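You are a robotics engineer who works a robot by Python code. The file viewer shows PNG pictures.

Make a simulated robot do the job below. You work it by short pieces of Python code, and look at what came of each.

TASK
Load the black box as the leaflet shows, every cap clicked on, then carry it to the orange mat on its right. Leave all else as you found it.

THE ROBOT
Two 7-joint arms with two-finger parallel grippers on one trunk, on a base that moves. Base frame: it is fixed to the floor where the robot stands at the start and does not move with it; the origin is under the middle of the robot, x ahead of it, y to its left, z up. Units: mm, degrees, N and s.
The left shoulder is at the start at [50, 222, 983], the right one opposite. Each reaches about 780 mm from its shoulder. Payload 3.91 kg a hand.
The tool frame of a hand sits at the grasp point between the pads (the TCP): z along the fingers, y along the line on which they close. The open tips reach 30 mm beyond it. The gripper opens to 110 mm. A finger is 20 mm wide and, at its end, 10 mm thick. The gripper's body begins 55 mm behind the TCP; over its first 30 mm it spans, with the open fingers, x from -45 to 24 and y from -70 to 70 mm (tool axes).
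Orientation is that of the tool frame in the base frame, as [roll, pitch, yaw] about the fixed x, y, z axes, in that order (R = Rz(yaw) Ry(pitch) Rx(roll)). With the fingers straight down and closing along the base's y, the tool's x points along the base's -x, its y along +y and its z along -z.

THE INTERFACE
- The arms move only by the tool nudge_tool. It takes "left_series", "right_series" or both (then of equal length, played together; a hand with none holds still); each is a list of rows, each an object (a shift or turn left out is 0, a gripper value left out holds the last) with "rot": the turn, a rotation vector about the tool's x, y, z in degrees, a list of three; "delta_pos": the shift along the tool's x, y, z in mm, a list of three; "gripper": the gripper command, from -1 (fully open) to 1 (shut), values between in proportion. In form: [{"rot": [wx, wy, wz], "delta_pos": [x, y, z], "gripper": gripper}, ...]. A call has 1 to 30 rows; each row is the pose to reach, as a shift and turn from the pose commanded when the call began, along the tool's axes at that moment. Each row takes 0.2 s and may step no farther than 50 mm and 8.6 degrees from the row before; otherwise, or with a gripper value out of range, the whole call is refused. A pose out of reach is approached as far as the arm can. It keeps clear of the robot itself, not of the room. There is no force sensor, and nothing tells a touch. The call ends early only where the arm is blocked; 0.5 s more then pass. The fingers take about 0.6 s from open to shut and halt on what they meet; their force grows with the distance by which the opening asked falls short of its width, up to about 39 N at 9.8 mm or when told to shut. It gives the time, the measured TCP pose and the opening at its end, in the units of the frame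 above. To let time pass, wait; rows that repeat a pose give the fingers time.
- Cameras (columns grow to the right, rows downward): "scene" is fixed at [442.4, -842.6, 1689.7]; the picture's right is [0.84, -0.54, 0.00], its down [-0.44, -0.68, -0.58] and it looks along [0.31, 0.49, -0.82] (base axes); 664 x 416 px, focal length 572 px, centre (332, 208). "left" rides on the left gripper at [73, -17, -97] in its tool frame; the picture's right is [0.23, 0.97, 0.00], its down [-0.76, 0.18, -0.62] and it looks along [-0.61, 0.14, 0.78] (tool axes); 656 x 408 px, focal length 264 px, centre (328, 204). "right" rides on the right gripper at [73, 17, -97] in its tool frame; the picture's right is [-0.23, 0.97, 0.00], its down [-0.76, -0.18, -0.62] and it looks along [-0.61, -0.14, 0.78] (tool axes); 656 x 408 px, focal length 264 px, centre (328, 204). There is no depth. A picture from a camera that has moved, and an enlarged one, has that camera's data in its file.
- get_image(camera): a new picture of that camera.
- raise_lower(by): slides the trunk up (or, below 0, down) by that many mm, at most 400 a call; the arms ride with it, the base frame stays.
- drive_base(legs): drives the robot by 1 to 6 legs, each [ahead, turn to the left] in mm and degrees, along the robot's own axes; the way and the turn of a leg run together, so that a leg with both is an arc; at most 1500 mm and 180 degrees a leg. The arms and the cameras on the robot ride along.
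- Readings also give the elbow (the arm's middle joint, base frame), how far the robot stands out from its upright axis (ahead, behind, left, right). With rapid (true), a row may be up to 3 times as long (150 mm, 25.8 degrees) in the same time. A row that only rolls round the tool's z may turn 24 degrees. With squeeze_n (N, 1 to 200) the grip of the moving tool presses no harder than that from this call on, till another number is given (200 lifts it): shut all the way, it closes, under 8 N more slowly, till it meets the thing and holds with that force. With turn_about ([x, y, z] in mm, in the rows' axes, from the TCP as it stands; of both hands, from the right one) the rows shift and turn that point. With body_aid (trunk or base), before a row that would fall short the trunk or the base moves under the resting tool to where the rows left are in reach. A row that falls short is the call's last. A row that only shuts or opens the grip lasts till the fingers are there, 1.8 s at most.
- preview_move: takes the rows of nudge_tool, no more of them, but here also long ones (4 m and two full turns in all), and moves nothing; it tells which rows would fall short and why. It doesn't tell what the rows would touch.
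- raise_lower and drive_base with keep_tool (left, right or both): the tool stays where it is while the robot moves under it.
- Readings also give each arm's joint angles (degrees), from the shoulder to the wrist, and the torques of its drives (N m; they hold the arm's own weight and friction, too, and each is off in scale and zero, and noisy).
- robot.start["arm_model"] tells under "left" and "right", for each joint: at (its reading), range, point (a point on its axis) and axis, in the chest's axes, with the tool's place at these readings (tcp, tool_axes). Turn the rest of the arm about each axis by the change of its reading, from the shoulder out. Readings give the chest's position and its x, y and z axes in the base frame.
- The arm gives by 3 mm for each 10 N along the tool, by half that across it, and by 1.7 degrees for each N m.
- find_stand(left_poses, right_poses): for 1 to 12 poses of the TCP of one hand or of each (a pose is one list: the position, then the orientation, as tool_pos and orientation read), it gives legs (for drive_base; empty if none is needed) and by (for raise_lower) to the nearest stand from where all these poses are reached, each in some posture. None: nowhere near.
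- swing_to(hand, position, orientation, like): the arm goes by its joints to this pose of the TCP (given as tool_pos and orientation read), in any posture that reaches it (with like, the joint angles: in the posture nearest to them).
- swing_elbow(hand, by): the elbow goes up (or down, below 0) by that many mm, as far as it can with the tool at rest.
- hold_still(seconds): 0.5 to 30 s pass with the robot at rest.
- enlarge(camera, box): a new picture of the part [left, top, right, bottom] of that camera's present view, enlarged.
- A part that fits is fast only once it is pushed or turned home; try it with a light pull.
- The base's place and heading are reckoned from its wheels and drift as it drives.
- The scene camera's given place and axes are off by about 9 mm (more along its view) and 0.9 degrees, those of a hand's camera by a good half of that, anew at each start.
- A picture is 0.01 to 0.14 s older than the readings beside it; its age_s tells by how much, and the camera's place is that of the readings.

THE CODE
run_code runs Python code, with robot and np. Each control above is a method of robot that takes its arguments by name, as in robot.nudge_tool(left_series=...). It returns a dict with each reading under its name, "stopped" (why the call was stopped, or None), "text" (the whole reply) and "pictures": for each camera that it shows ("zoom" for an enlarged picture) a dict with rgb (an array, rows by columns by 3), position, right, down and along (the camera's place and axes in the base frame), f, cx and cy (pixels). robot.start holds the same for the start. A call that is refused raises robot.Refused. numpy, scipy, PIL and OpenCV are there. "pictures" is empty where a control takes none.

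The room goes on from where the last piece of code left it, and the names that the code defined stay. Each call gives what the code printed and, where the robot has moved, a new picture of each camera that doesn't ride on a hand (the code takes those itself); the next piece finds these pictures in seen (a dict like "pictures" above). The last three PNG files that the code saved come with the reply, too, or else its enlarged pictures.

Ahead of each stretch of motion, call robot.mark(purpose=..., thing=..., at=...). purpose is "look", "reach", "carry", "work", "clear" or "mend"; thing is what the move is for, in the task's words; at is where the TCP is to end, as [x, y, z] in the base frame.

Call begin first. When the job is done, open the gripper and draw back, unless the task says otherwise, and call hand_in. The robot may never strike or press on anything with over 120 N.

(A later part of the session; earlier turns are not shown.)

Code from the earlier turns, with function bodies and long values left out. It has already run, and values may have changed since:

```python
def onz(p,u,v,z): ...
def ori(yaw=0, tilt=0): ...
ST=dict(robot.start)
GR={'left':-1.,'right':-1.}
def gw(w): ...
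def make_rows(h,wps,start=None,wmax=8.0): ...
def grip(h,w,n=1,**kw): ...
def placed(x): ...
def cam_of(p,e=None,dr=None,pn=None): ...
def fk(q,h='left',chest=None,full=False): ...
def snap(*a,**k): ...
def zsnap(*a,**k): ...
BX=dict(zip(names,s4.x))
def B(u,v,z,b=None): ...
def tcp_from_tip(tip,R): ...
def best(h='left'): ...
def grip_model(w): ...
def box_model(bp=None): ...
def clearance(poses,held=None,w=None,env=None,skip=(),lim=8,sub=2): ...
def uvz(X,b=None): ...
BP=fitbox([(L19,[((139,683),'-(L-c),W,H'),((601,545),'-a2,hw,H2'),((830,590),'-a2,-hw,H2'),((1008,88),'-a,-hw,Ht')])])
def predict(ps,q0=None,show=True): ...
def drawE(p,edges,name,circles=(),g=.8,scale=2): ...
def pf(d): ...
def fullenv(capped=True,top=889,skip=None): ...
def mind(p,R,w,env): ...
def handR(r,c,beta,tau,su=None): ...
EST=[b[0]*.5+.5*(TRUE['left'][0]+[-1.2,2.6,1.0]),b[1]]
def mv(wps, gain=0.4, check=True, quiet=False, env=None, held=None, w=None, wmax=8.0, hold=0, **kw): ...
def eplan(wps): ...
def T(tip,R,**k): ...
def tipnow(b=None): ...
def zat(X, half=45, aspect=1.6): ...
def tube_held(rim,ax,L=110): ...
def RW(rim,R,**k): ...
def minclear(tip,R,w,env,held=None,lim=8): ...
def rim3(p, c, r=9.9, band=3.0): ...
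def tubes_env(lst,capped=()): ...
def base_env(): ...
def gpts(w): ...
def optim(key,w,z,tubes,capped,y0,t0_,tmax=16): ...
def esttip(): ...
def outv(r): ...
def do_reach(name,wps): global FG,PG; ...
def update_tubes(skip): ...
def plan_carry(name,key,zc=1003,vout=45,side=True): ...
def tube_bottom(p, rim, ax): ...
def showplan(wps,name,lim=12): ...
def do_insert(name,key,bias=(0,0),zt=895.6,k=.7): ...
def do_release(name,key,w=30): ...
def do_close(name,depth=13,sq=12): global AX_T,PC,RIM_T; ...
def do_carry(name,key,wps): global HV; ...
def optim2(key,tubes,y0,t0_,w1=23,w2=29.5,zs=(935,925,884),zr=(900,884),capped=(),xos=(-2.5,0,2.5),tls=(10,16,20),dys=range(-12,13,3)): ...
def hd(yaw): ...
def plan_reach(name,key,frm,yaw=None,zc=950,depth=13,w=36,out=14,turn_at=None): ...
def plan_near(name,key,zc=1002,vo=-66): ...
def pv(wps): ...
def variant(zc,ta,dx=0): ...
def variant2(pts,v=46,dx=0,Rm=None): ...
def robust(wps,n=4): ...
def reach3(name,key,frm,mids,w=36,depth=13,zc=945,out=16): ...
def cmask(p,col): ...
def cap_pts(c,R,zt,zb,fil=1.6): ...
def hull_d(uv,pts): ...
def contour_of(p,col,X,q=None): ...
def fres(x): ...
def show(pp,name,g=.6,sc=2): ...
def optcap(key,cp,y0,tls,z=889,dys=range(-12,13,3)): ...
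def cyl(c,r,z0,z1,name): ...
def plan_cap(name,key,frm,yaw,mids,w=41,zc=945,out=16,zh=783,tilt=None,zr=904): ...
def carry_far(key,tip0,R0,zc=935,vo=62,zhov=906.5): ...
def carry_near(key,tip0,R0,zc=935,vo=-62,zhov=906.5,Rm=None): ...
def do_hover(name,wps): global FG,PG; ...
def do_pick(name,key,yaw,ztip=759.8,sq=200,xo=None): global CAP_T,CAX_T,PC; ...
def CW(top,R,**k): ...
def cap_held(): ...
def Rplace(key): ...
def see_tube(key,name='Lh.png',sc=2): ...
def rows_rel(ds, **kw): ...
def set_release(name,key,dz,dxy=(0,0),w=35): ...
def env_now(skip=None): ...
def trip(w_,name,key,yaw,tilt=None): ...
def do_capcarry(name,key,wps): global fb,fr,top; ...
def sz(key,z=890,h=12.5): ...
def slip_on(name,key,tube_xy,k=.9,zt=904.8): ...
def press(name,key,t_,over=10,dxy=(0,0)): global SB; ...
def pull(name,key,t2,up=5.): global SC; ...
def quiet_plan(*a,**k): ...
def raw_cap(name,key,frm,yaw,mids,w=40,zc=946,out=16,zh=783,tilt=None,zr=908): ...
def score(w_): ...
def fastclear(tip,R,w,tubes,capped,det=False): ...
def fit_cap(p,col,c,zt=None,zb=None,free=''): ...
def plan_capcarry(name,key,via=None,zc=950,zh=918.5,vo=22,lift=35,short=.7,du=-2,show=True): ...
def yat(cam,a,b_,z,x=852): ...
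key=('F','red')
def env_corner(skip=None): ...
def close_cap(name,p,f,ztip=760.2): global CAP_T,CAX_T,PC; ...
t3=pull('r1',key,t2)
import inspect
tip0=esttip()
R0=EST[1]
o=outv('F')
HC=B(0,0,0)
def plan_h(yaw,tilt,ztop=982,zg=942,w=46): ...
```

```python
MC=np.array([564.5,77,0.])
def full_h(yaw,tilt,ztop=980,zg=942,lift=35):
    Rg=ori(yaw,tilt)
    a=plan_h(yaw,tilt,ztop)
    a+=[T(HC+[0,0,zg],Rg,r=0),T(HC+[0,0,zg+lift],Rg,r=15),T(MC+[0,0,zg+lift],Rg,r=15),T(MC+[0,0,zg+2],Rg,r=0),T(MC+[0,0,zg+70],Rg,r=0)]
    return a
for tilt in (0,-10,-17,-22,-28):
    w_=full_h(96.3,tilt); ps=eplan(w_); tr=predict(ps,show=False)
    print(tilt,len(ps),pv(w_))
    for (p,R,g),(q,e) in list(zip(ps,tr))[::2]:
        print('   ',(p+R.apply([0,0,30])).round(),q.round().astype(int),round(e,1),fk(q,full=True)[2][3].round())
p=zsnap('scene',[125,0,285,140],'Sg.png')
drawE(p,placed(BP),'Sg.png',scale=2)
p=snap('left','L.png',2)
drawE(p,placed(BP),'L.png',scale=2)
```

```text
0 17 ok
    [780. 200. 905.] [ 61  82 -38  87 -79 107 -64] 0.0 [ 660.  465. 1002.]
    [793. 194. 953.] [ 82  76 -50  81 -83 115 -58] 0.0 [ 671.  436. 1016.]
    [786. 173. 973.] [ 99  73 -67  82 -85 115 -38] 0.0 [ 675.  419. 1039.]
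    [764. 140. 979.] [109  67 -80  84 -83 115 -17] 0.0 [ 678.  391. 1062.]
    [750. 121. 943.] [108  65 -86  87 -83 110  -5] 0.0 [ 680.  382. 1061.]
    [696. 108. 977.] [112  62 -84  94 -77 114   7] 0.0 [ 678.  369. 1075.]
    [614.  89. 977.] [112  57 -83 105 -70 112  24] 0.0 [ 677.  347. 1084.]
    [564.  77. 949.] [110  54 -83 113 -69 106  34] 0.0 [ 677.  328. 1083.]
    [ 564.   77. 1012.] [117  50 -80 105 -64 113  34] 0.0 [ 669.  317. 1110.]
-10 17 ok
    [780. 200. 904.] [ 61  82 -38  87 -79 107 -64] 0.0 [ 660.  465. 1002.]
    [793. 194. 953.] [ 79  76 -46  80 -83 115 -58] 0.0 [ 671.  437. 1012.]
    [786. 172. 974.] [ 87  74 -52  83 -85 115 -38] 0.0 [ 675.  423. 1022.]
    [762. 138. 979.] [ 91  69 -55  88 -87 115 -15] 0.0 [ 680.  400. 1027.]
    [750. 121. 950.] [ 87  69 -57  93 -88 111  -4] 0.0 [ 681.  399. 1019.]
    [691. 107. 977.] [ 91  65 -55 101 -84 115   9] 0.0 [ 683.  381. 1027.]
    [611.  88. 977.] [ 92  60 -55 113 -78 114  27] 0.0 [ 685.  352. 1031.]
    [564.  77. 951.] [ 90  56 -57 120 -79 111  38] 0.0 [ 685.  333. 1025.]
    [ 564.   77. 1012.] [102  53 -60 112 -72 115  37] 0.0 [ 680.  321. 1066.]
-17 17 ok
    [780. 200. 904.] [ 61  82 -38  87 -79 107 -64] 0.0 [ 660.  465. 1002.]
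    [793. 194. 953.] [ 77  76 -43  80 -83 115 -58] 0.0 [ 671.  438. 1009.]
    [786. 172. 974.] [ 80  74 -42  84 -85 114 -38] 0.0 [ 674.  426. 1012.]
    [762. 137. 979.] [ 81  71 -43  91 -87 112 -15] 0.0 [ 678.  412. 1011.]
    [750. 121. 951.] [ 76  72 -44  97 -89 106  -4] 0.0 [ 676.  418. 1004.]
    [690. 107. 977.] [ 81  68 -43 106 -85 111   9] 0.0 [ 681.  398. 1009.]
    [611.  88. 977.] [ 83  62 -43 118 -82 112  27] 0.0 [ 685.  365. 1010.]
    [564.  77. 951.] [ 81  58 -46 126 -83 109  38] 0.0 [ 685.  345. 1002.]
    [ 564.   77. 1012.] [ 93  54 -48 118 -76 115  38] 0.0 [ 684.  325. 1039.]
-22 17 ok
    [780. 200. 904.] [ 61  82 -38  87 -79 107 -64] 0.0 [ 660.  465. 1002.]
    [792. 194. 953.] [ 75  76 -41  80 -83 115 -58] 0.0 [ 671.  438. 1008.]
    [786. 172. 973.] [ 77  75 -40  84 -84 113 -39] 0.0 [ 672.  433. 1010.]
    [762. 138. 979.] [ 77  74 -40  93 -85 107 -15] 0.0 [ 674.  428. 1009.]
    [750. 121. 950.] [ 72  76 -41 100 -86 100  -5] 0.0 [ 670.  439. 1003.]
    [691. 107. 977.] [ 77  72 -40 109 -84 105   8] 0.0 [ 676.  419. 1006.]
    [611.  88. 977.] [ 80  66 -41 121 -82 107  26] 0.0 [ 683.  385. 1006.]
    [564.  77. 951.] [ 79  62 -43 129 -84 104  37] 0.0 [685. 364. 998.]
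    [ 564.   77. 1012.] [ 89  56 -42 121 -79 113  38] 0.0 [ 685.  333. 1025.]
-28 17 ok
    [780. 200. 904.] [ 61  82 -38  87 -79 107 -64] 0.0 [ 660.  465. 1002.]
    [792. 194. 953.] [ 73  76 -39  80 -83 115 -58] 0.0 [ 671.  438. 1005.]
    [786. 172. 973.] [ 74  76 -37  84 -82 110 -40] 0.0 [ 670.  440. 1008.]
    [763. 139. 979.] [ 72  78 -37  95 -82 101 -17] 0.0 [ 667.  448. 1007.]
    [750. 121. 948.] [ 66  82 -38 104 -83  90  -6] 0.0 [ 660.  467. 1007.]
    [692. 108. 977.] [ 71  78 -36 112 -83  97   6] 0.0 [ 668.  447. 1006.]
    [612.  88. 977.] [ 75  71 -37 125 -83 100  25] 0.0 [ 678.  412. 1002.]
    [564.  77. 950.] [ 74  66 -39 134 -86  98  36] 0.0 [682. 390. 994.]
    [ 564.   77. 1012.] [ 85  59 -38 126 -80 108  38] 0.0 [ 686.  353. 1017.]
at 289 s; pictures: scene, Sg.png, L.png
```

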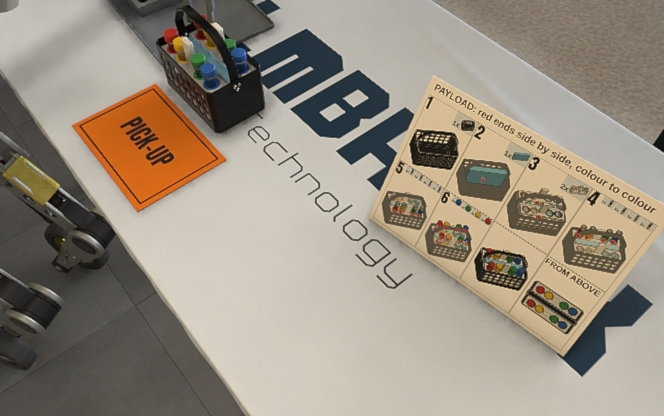

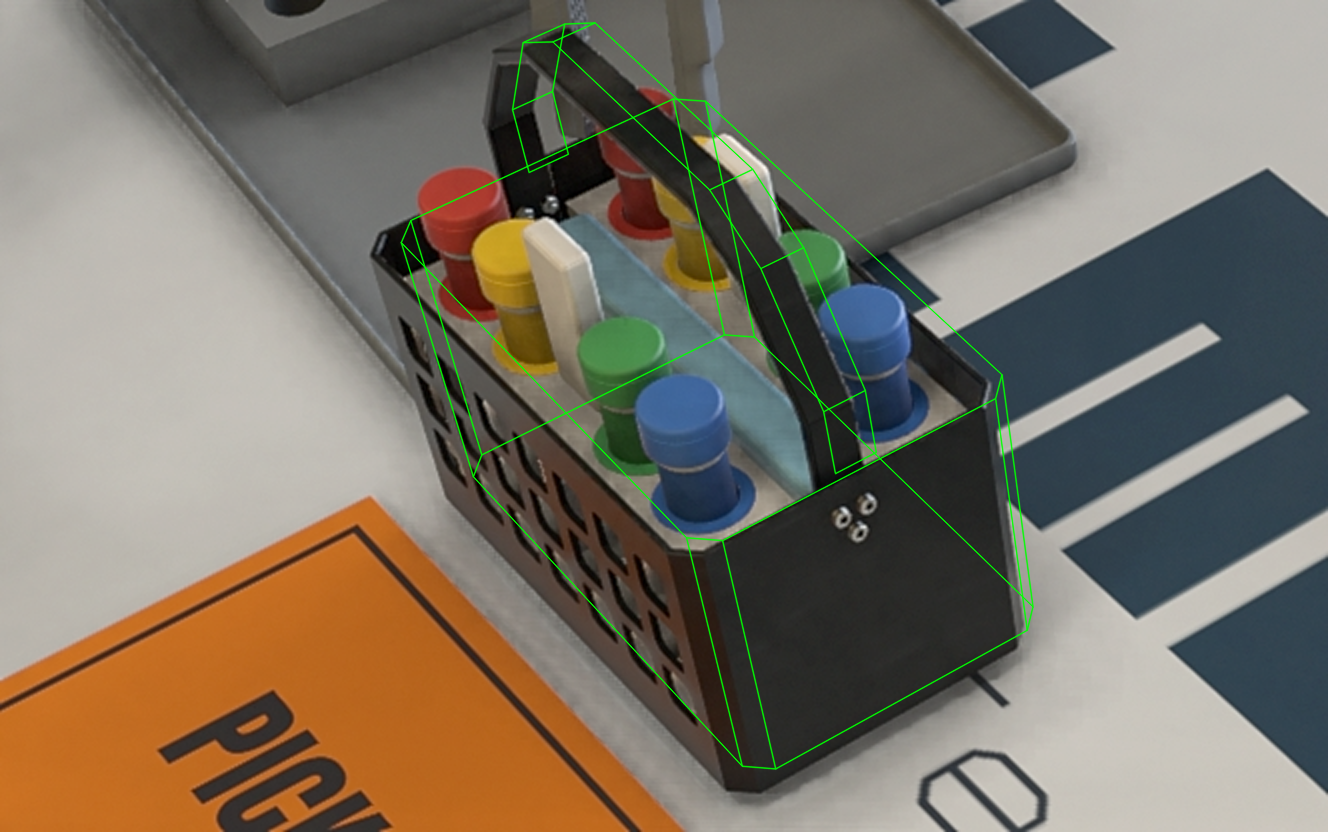

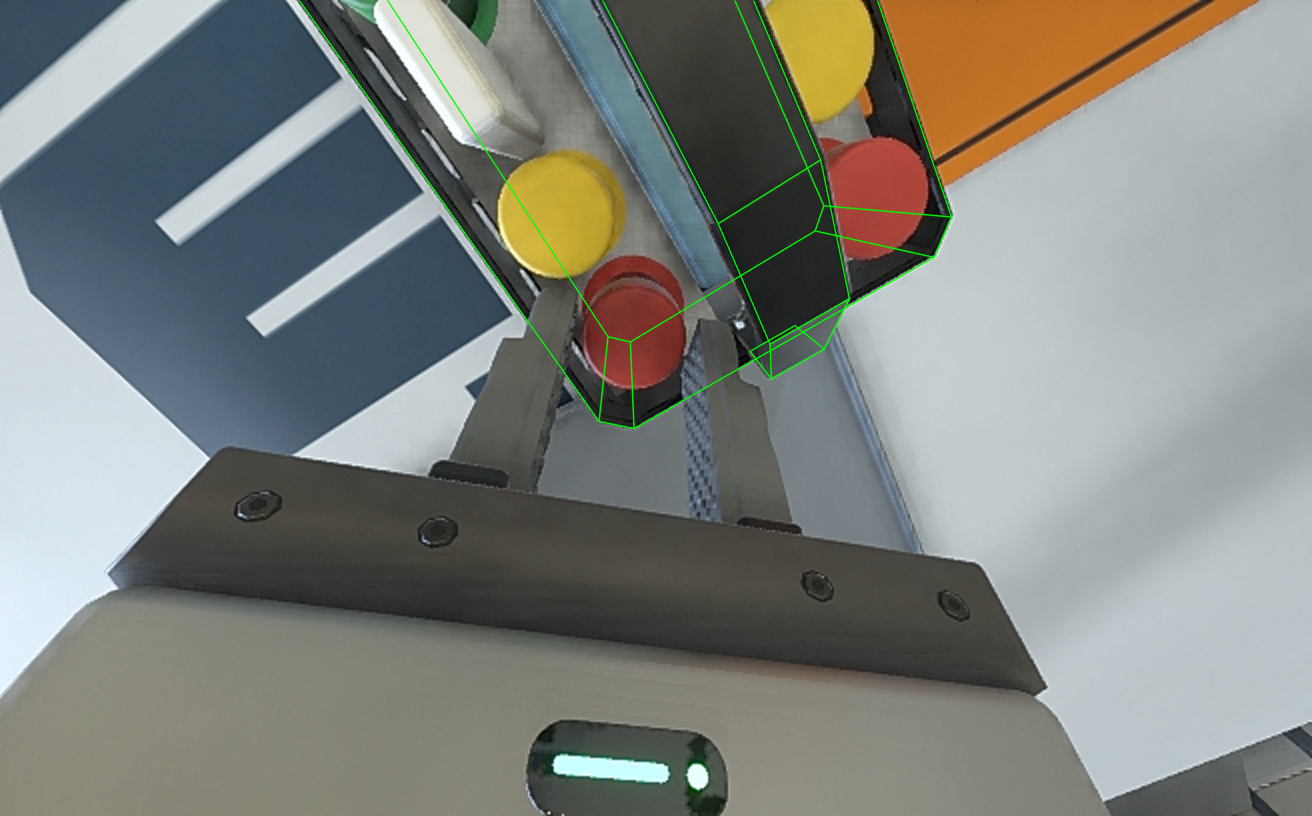

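```python
Rg=ori(96.3,-20); ax=Rg.apply([0,0,1]); HM=HC+[0,0,959.3]
tipG=HM+ax*20
tipA=tipG+[0,0,36]
wps=[T(tip0+o*1.2+[0,0,908-tip0[2]],R0,v=18,r=5),
     T(tip0+o*15+[0,0,944-tip0[2]],ori(55,-20),v=32,r=15),
     T(B(-52,40,0)*[1,1,0]+[0,0,980],ori(70,-21),v=36,r=18),
     T(tipA,Rg,w=46,v=36,r=10)]
ps=eplan(wps); print(score(wps),pv(wps),robust(wps))
for p_,R_,g_ in ps: print(uvz(p_+R_.apply([0,0,30])).round(1),round(55*(1-g_),1))
clearance([(EST[0],EST[1],GR['left'])]+ps,env=env_now(),lim=12,sub=4);
clearance(ps[1:],env=env_now(),lim=14,sub=4);
print(tipG,tipA)
```

```text
(9, 'err', np.float64(0.0), 'min j2', 69, 'min elbow', 1000, 'end', array([ 75,  69, -37,  96, -90, 110,  -4])) ok (['ok', 'ok', 'ok', 'ok'], 'min j2', 69, 'max j6', 115, 'end', array([ 75.,  69., -37.,  96., -90., 110.,  -4.]))
[-75.1  38.1 902.3] 34.0
[-75.1  45.1 925.2] 34.0
[-70.9  49.6 949.5] 34.0
[-60.6  44.5 966.5] 34.0
[-47.8  37.  977.5] 34.7
[-32.6  26.9 978.9] 37.9
[-16.7  16.1 977.9] 41.1
[ -1.    5.4 977. ] 44.4
[  6.8   0.  976.5] 46.0
10 rows; near: [((-0.0, 0), ('tip-', 'capFred_150')), ((0.3, 0), ('tip-', 'capFred_120')), ((0.9, 0), ('tip-', 'capFred_0')), ((2.8, 0), ('tip-', 'tubeFred_120')), ((2.8, 0), ('tip-', 'tubeFred_150')), ((3.2, 0), ('tip-', 'capFred_90')), ((3.6, 0), ('tip-', 'tubeFred_0')), ((3.7, 0), ('fin+', 'handle1')), ((4.0, 1), ('tip+', 'capFred_120')), ((4.0, 1), ('tip+', 'capFred_150')), ((5.1, 1), ('tip+', 'handle1')), ((5.2, 1), ('tip+', 'capFred_0')), ((5.3, 0), ('tip-', 'capFyellow_60')), ((5.3, 0), ('tip-', 'tubeFred_90'))]
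8 rows; near: [((9.4, 0), ('tip+', 'handle1')), ((11.8, 6), ('tip+', 'handle3')), ((12.8, 1), ('tip+', 'handle2'))]
[750.65009078 114.68095545 940.50614758] [750.65009078 114.68095545 976.50614758]
at 289 s; pictures: scene
```

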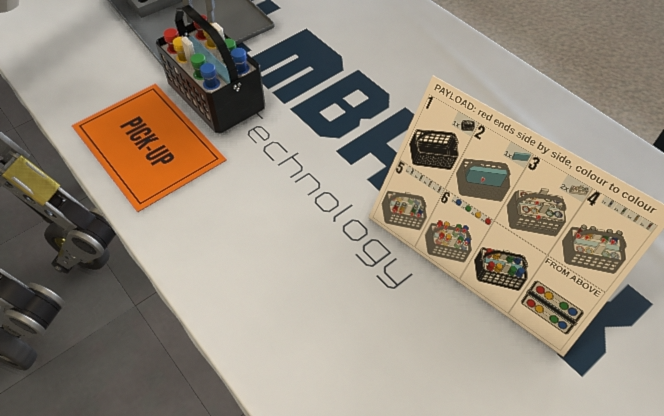

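```python
robot.mark(purpose='reach',thing='black box (handle)',at=list(tcp_from_tip(tipG,Rg)))
b=mv(wps,gain=.3)
print('tip',uvz(tipnow(b)).round(1))
p=snap('left','L0.png',2)
drawE(p,placed(BP),'L.png',scale=2)
zsnap('scene',[125,0,285,100],'Sg.png')
```

```text
t 291.4 at [ 747.5  124.8 1003.3] err [-2.1 -0.1 -1.4] [-0.2 -0.1 -0. ] w 46.0 q [ 78  70 -40  96 -89 108  -4] elbow z 1003.5
tip [  6.8  -2.  975.2]
at 291 s; pictures: scene, L0.png, L.png, Sg.png
```

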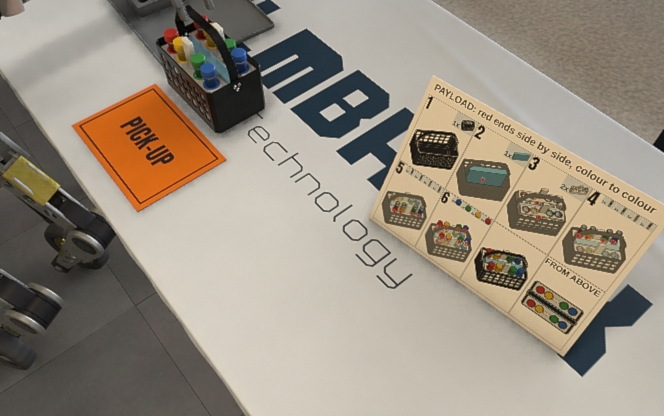

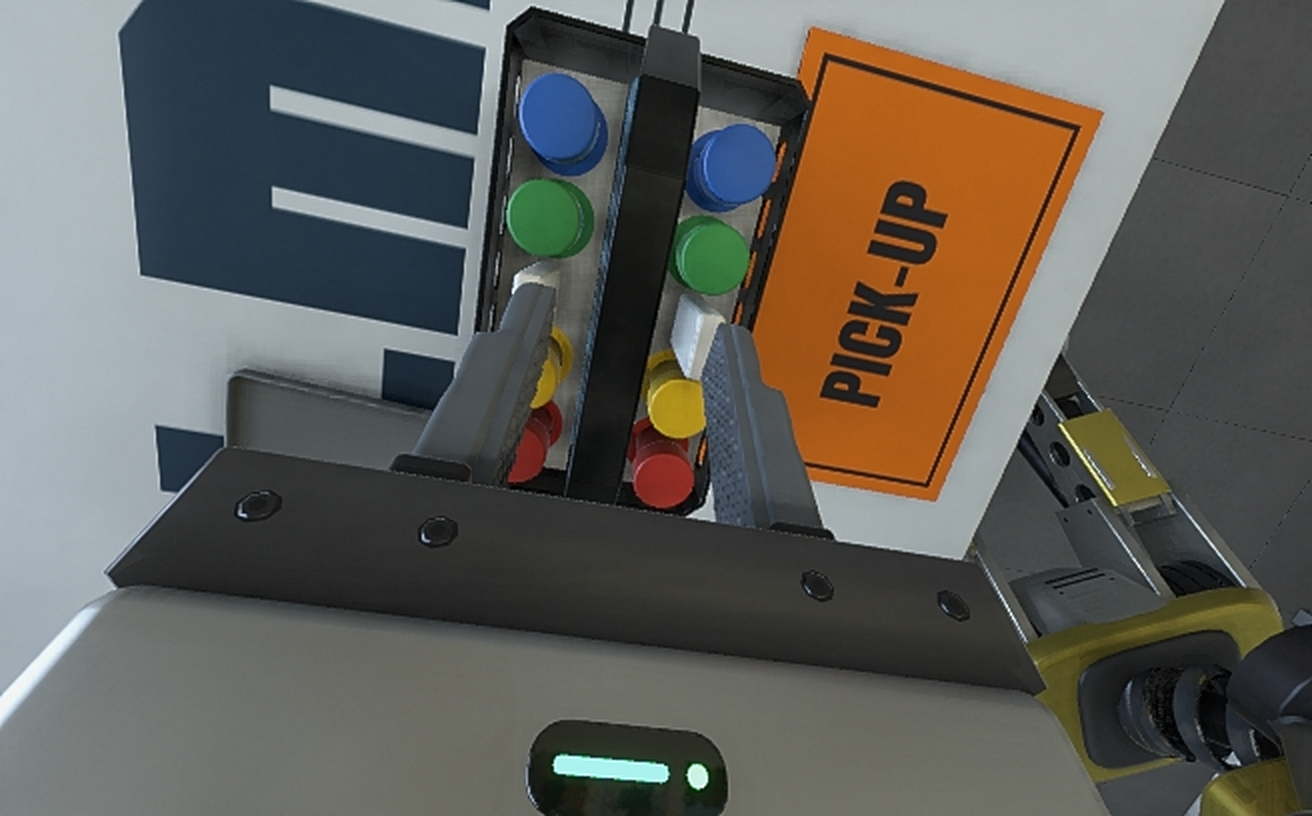

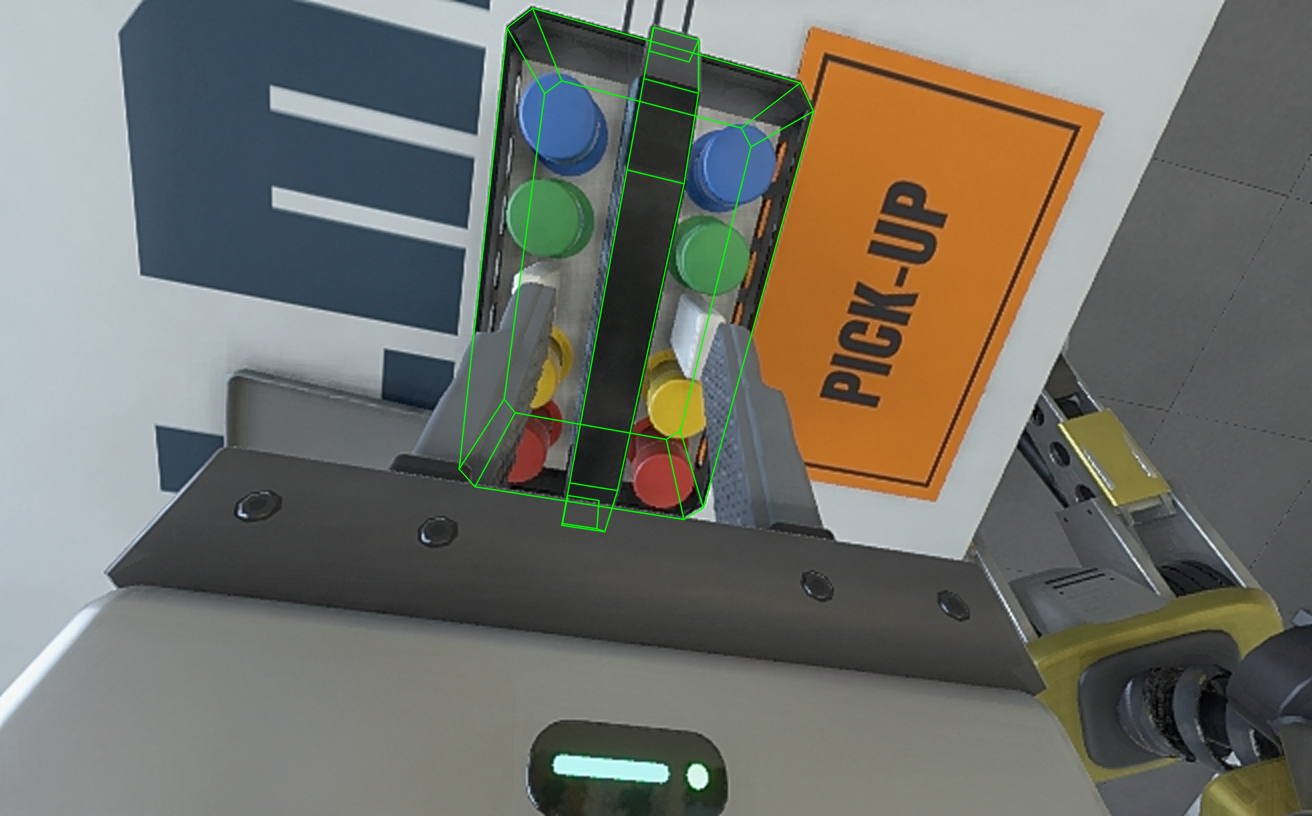

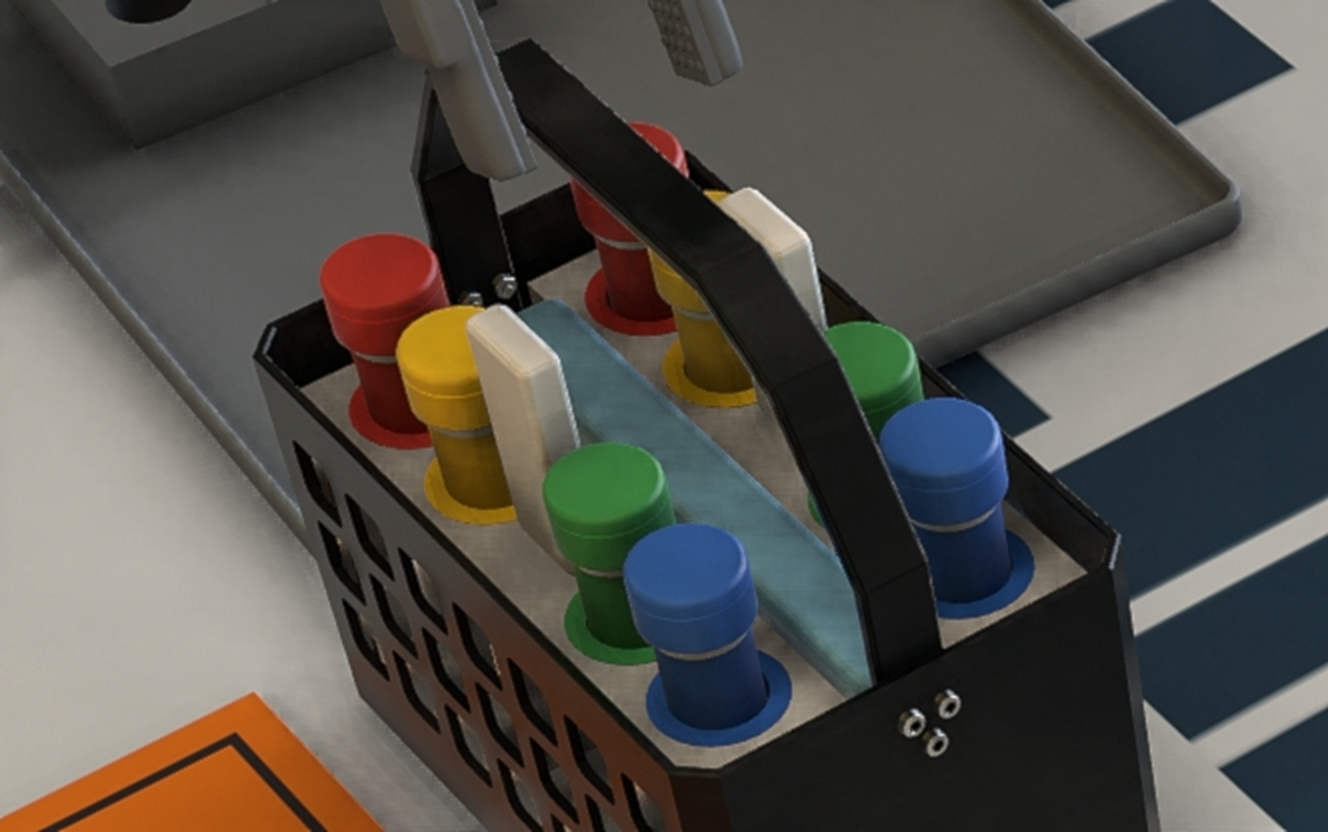

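```python
q=cam_of(p)
cs=np.array([onz(q,u/2,v/2,751.5) for u,v in [(811,27),(1103,113),(936,500)]])
print(cs.round(1)); MCn=(cs[0]+cs[2])/2; d=cs[2]-cs[1]; print('centre',MCn.round(1),'long',np.linalg.norm(d).round(1),np.degrees(np.arctan2(d[1],d[0])).round(1),'short',np.linalg.norm(cs[0]-cs[1]).round(1))
zsnap('scene',[365,70,664,360],'Lf.png')
zsnap('left',[225,0,425,140],'Z1.png')
zsnap('left',[225,130,425,270],'Z2.png')
```

```text
[[683.1 -60.5 751.5]
 [475.2 -83.5 751.5]
 [442.  212.  751.5]]
centre [562.6  75.7 751.5] long 297.4 96.4 short 209.2
at 291 s; pictures: Lf.png, Z1.png, Z2.png
```

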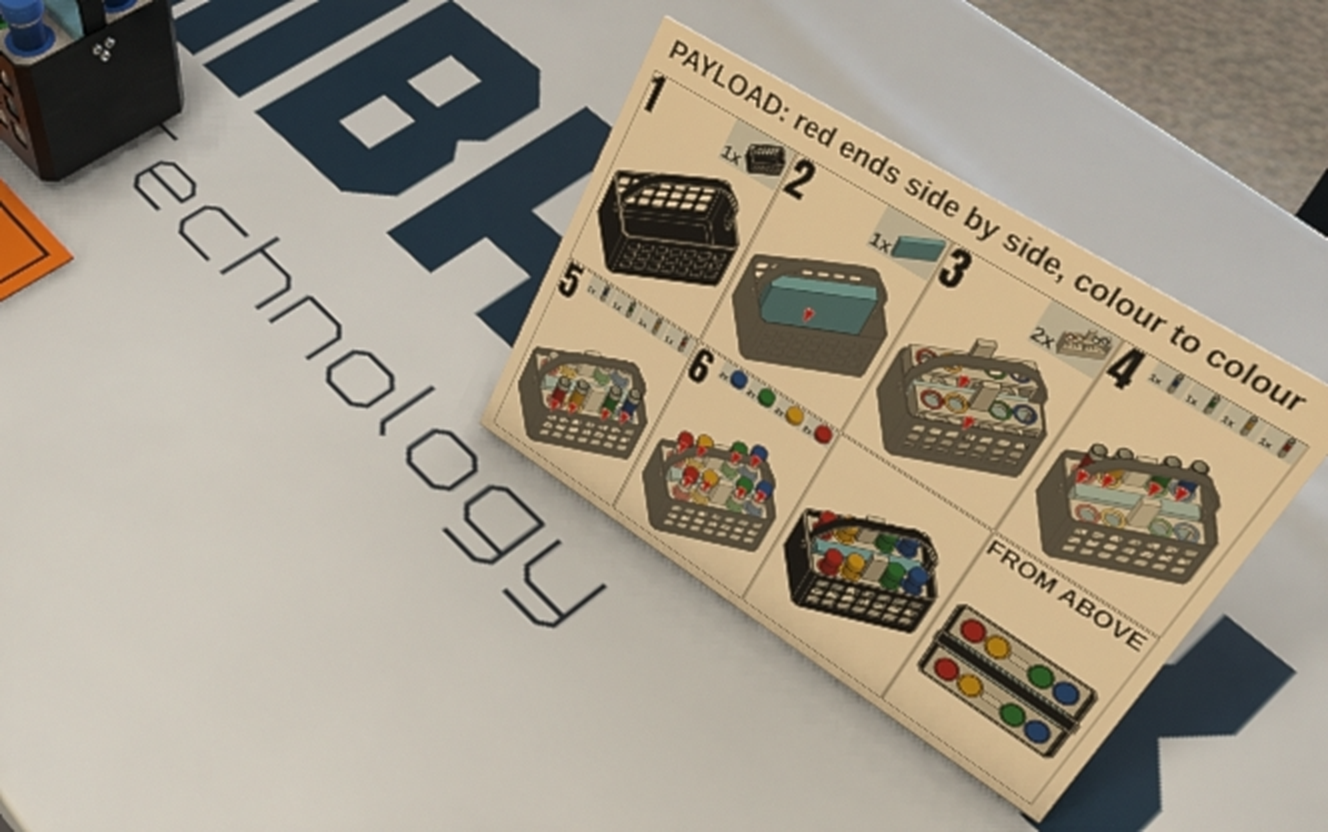

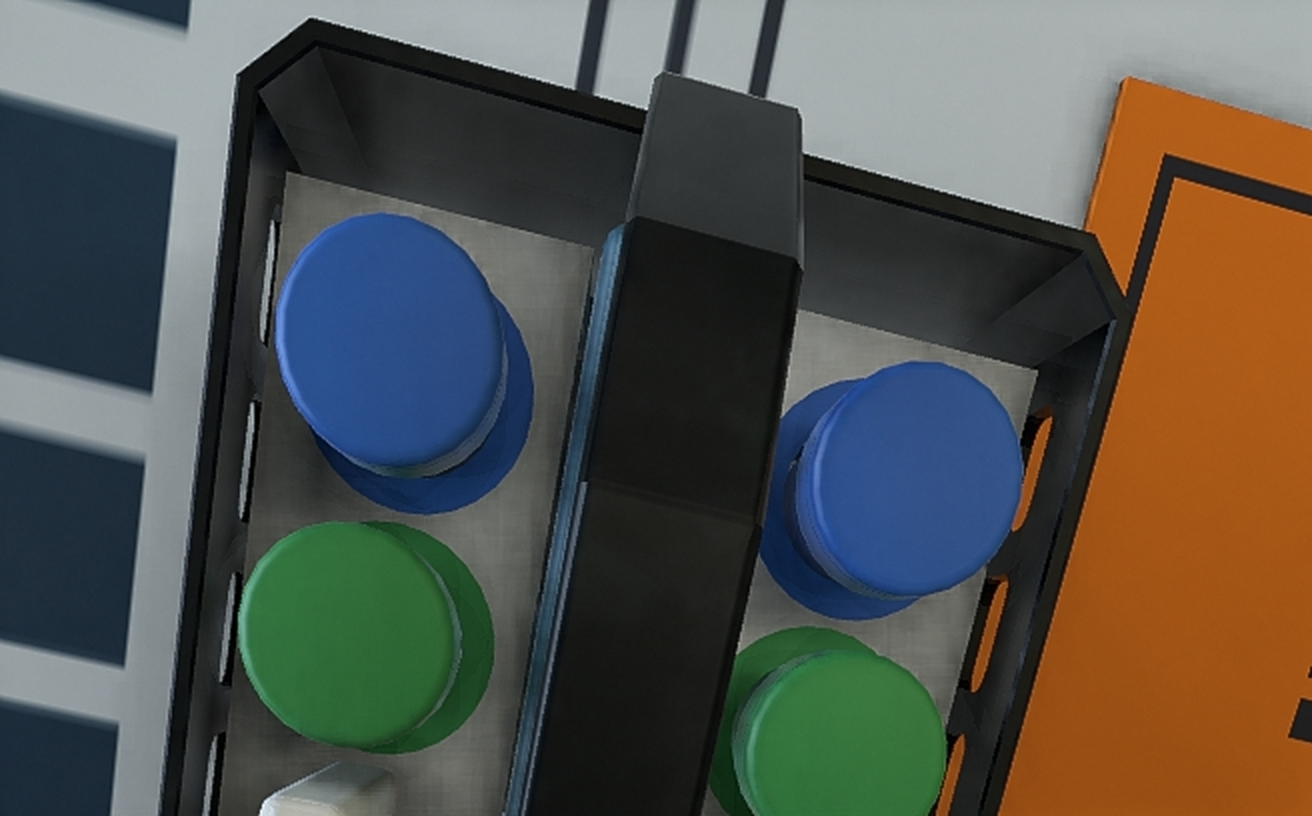

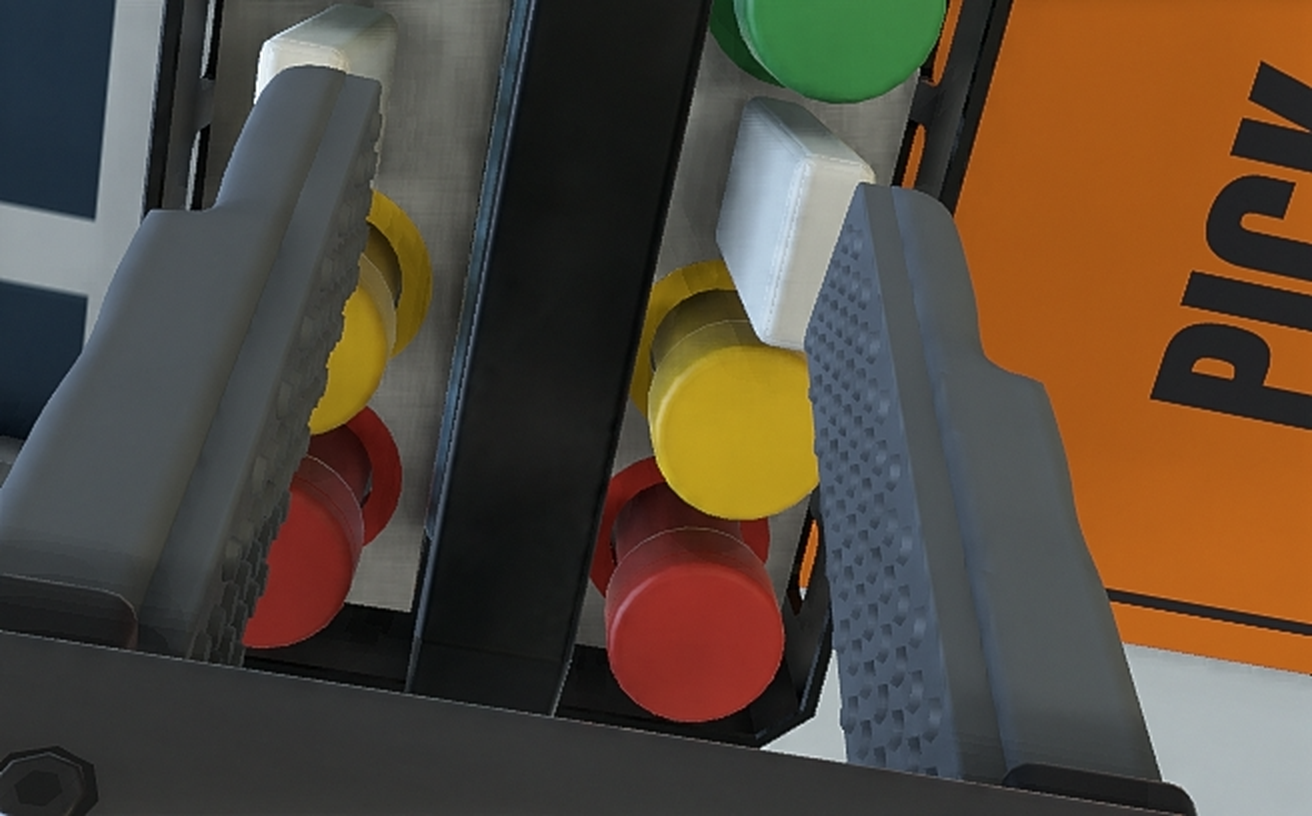

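```python
PM=p
wps=[T(tipG+o*0.9,Rg,w=33,v=22)]
clearance(eplan(wps),env=env_now(),lim=14,sub=3)
b=mv(wps,gain=.3)
hp=b[0]+b[1].apply([0,0,10]); print('pad point at handle',uvz(hp).round(1),'tip',uvz(tipnow(b)).round(1))
p=snap('left','L0.png',2)
drawE(p,placed(BP),'L.png',scale=2)
zsnap('scene',[125,0,285,100],'Sg.png')
```

```text
2 rows; near: [((6.1, 1), ('fin+', 'handle3')), ((6.1, 1), ('tip+', 'handle3')), ((7.9, 1), ('fin-', 'handle3')), ((7.9, 1), ('tip-', 'handle3')), ((13.1, 1), ('tip+', 'rackNtab')), ((13.3, 1), ('tip-', 'rackFtab'))]
t 292.3 at [749.7 125.7 968.9] err [-0.7  0.7  0.2] [-0.2 -0.2  0.1] w 32.9 q [ 71  74 -41  99 -89 102  -4] elbow z 995.5
pad point at handle [ -0.7   0.3 959.5] tip [  6.2   0.4 940.8]
at 292 s; pictures: scene, L0.png, L.png, Sg.png
```

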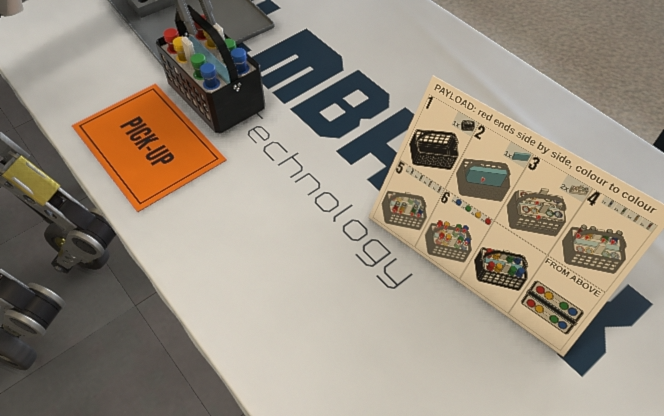

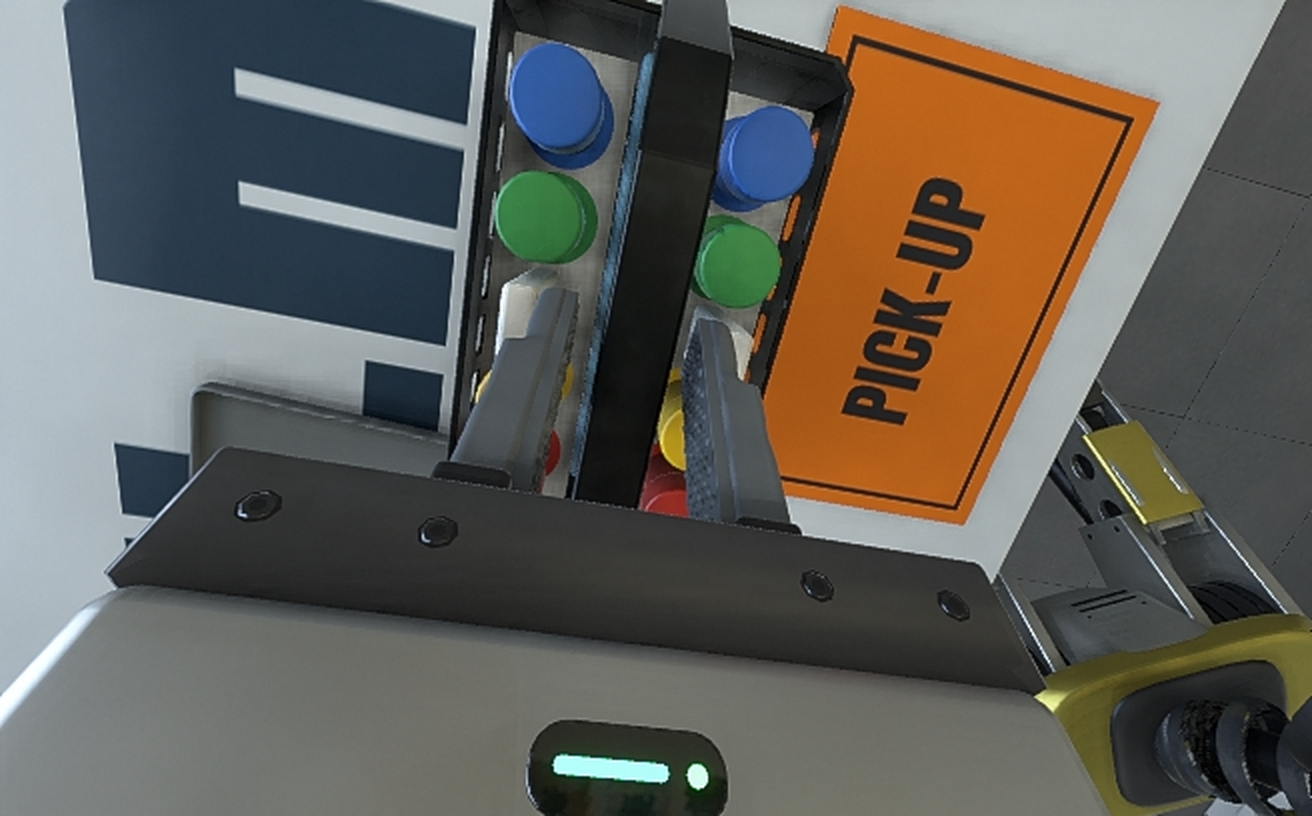

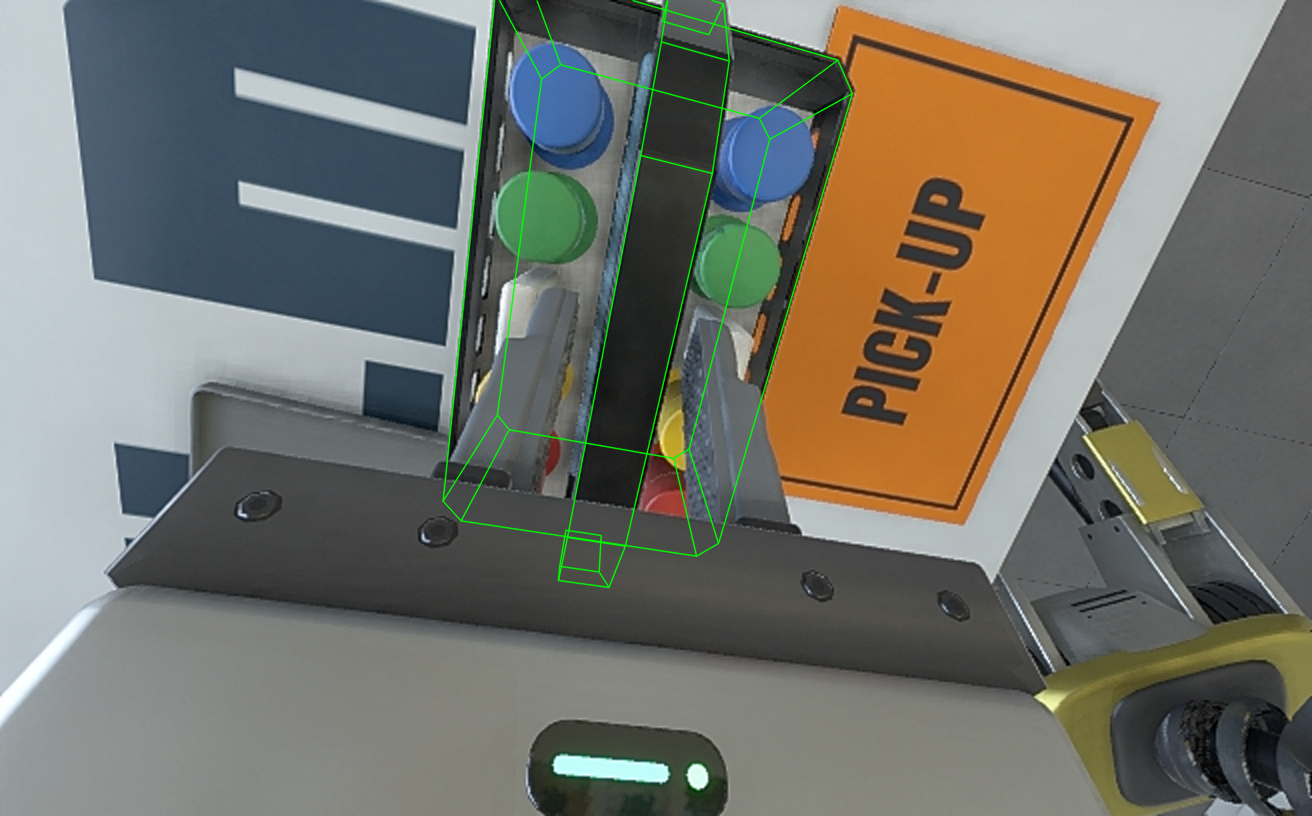

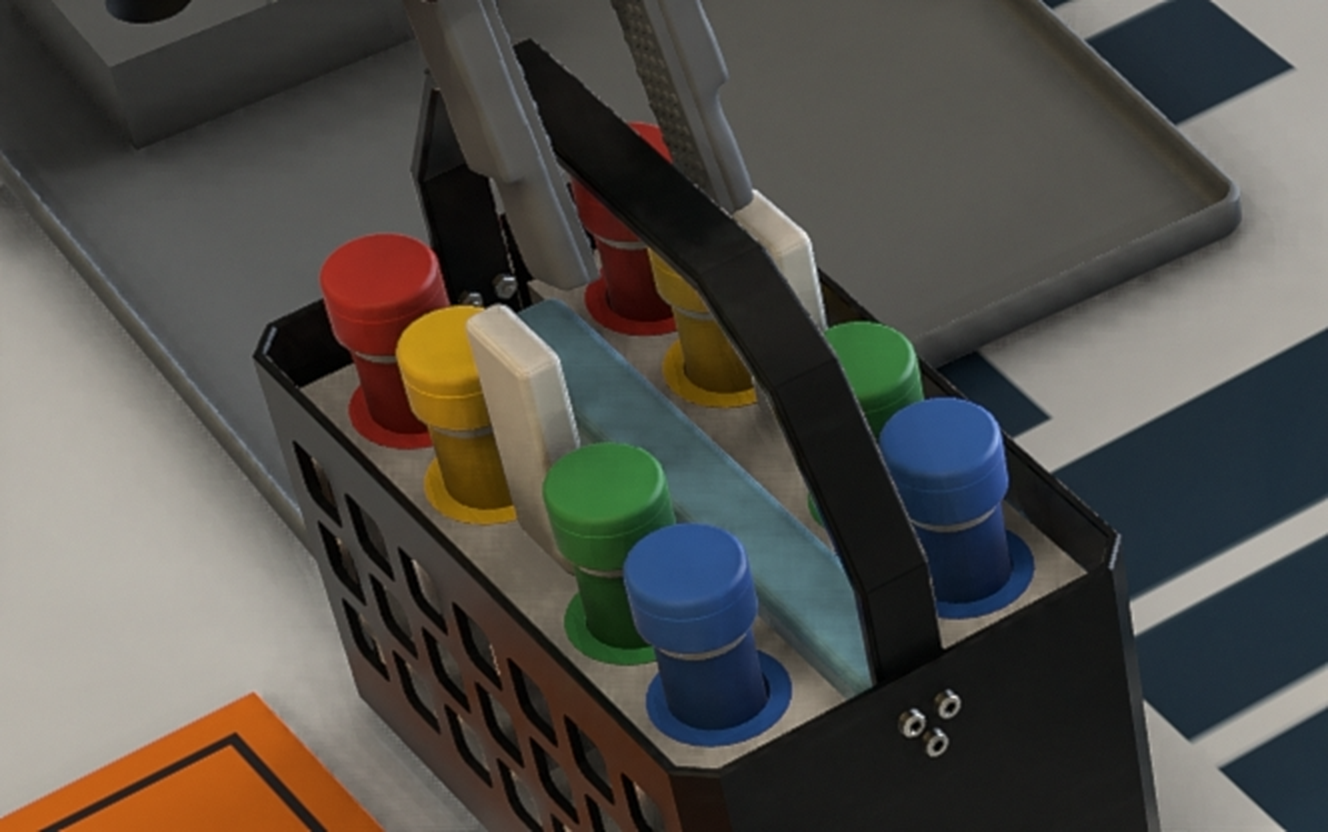

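```python
print(gw(0))
grip('left',0,1)
b=best(); print(b[0].round(1), ST['left_joint torques'])
GB=(b[0].copy(),b[1]); GE=(EST[0].copy(),EST[1])
PG=snap('left','L0.png',2)
drawE(PG,placed(BP),'L.png',scale=2)
SG=zsnap('scene',[125,0,285,140],'Sg.png')
```

```text
1.0
grip left w 18.9 pos [751.0, 126.0, 968.1] None
[750.3 126.1 968. ] [9.22, 3.49, 5.33, -0.16, -0.3, -0.29, 0.07]
at 293 s; pictures: scene, L0.png, L.png, Sg.png
```

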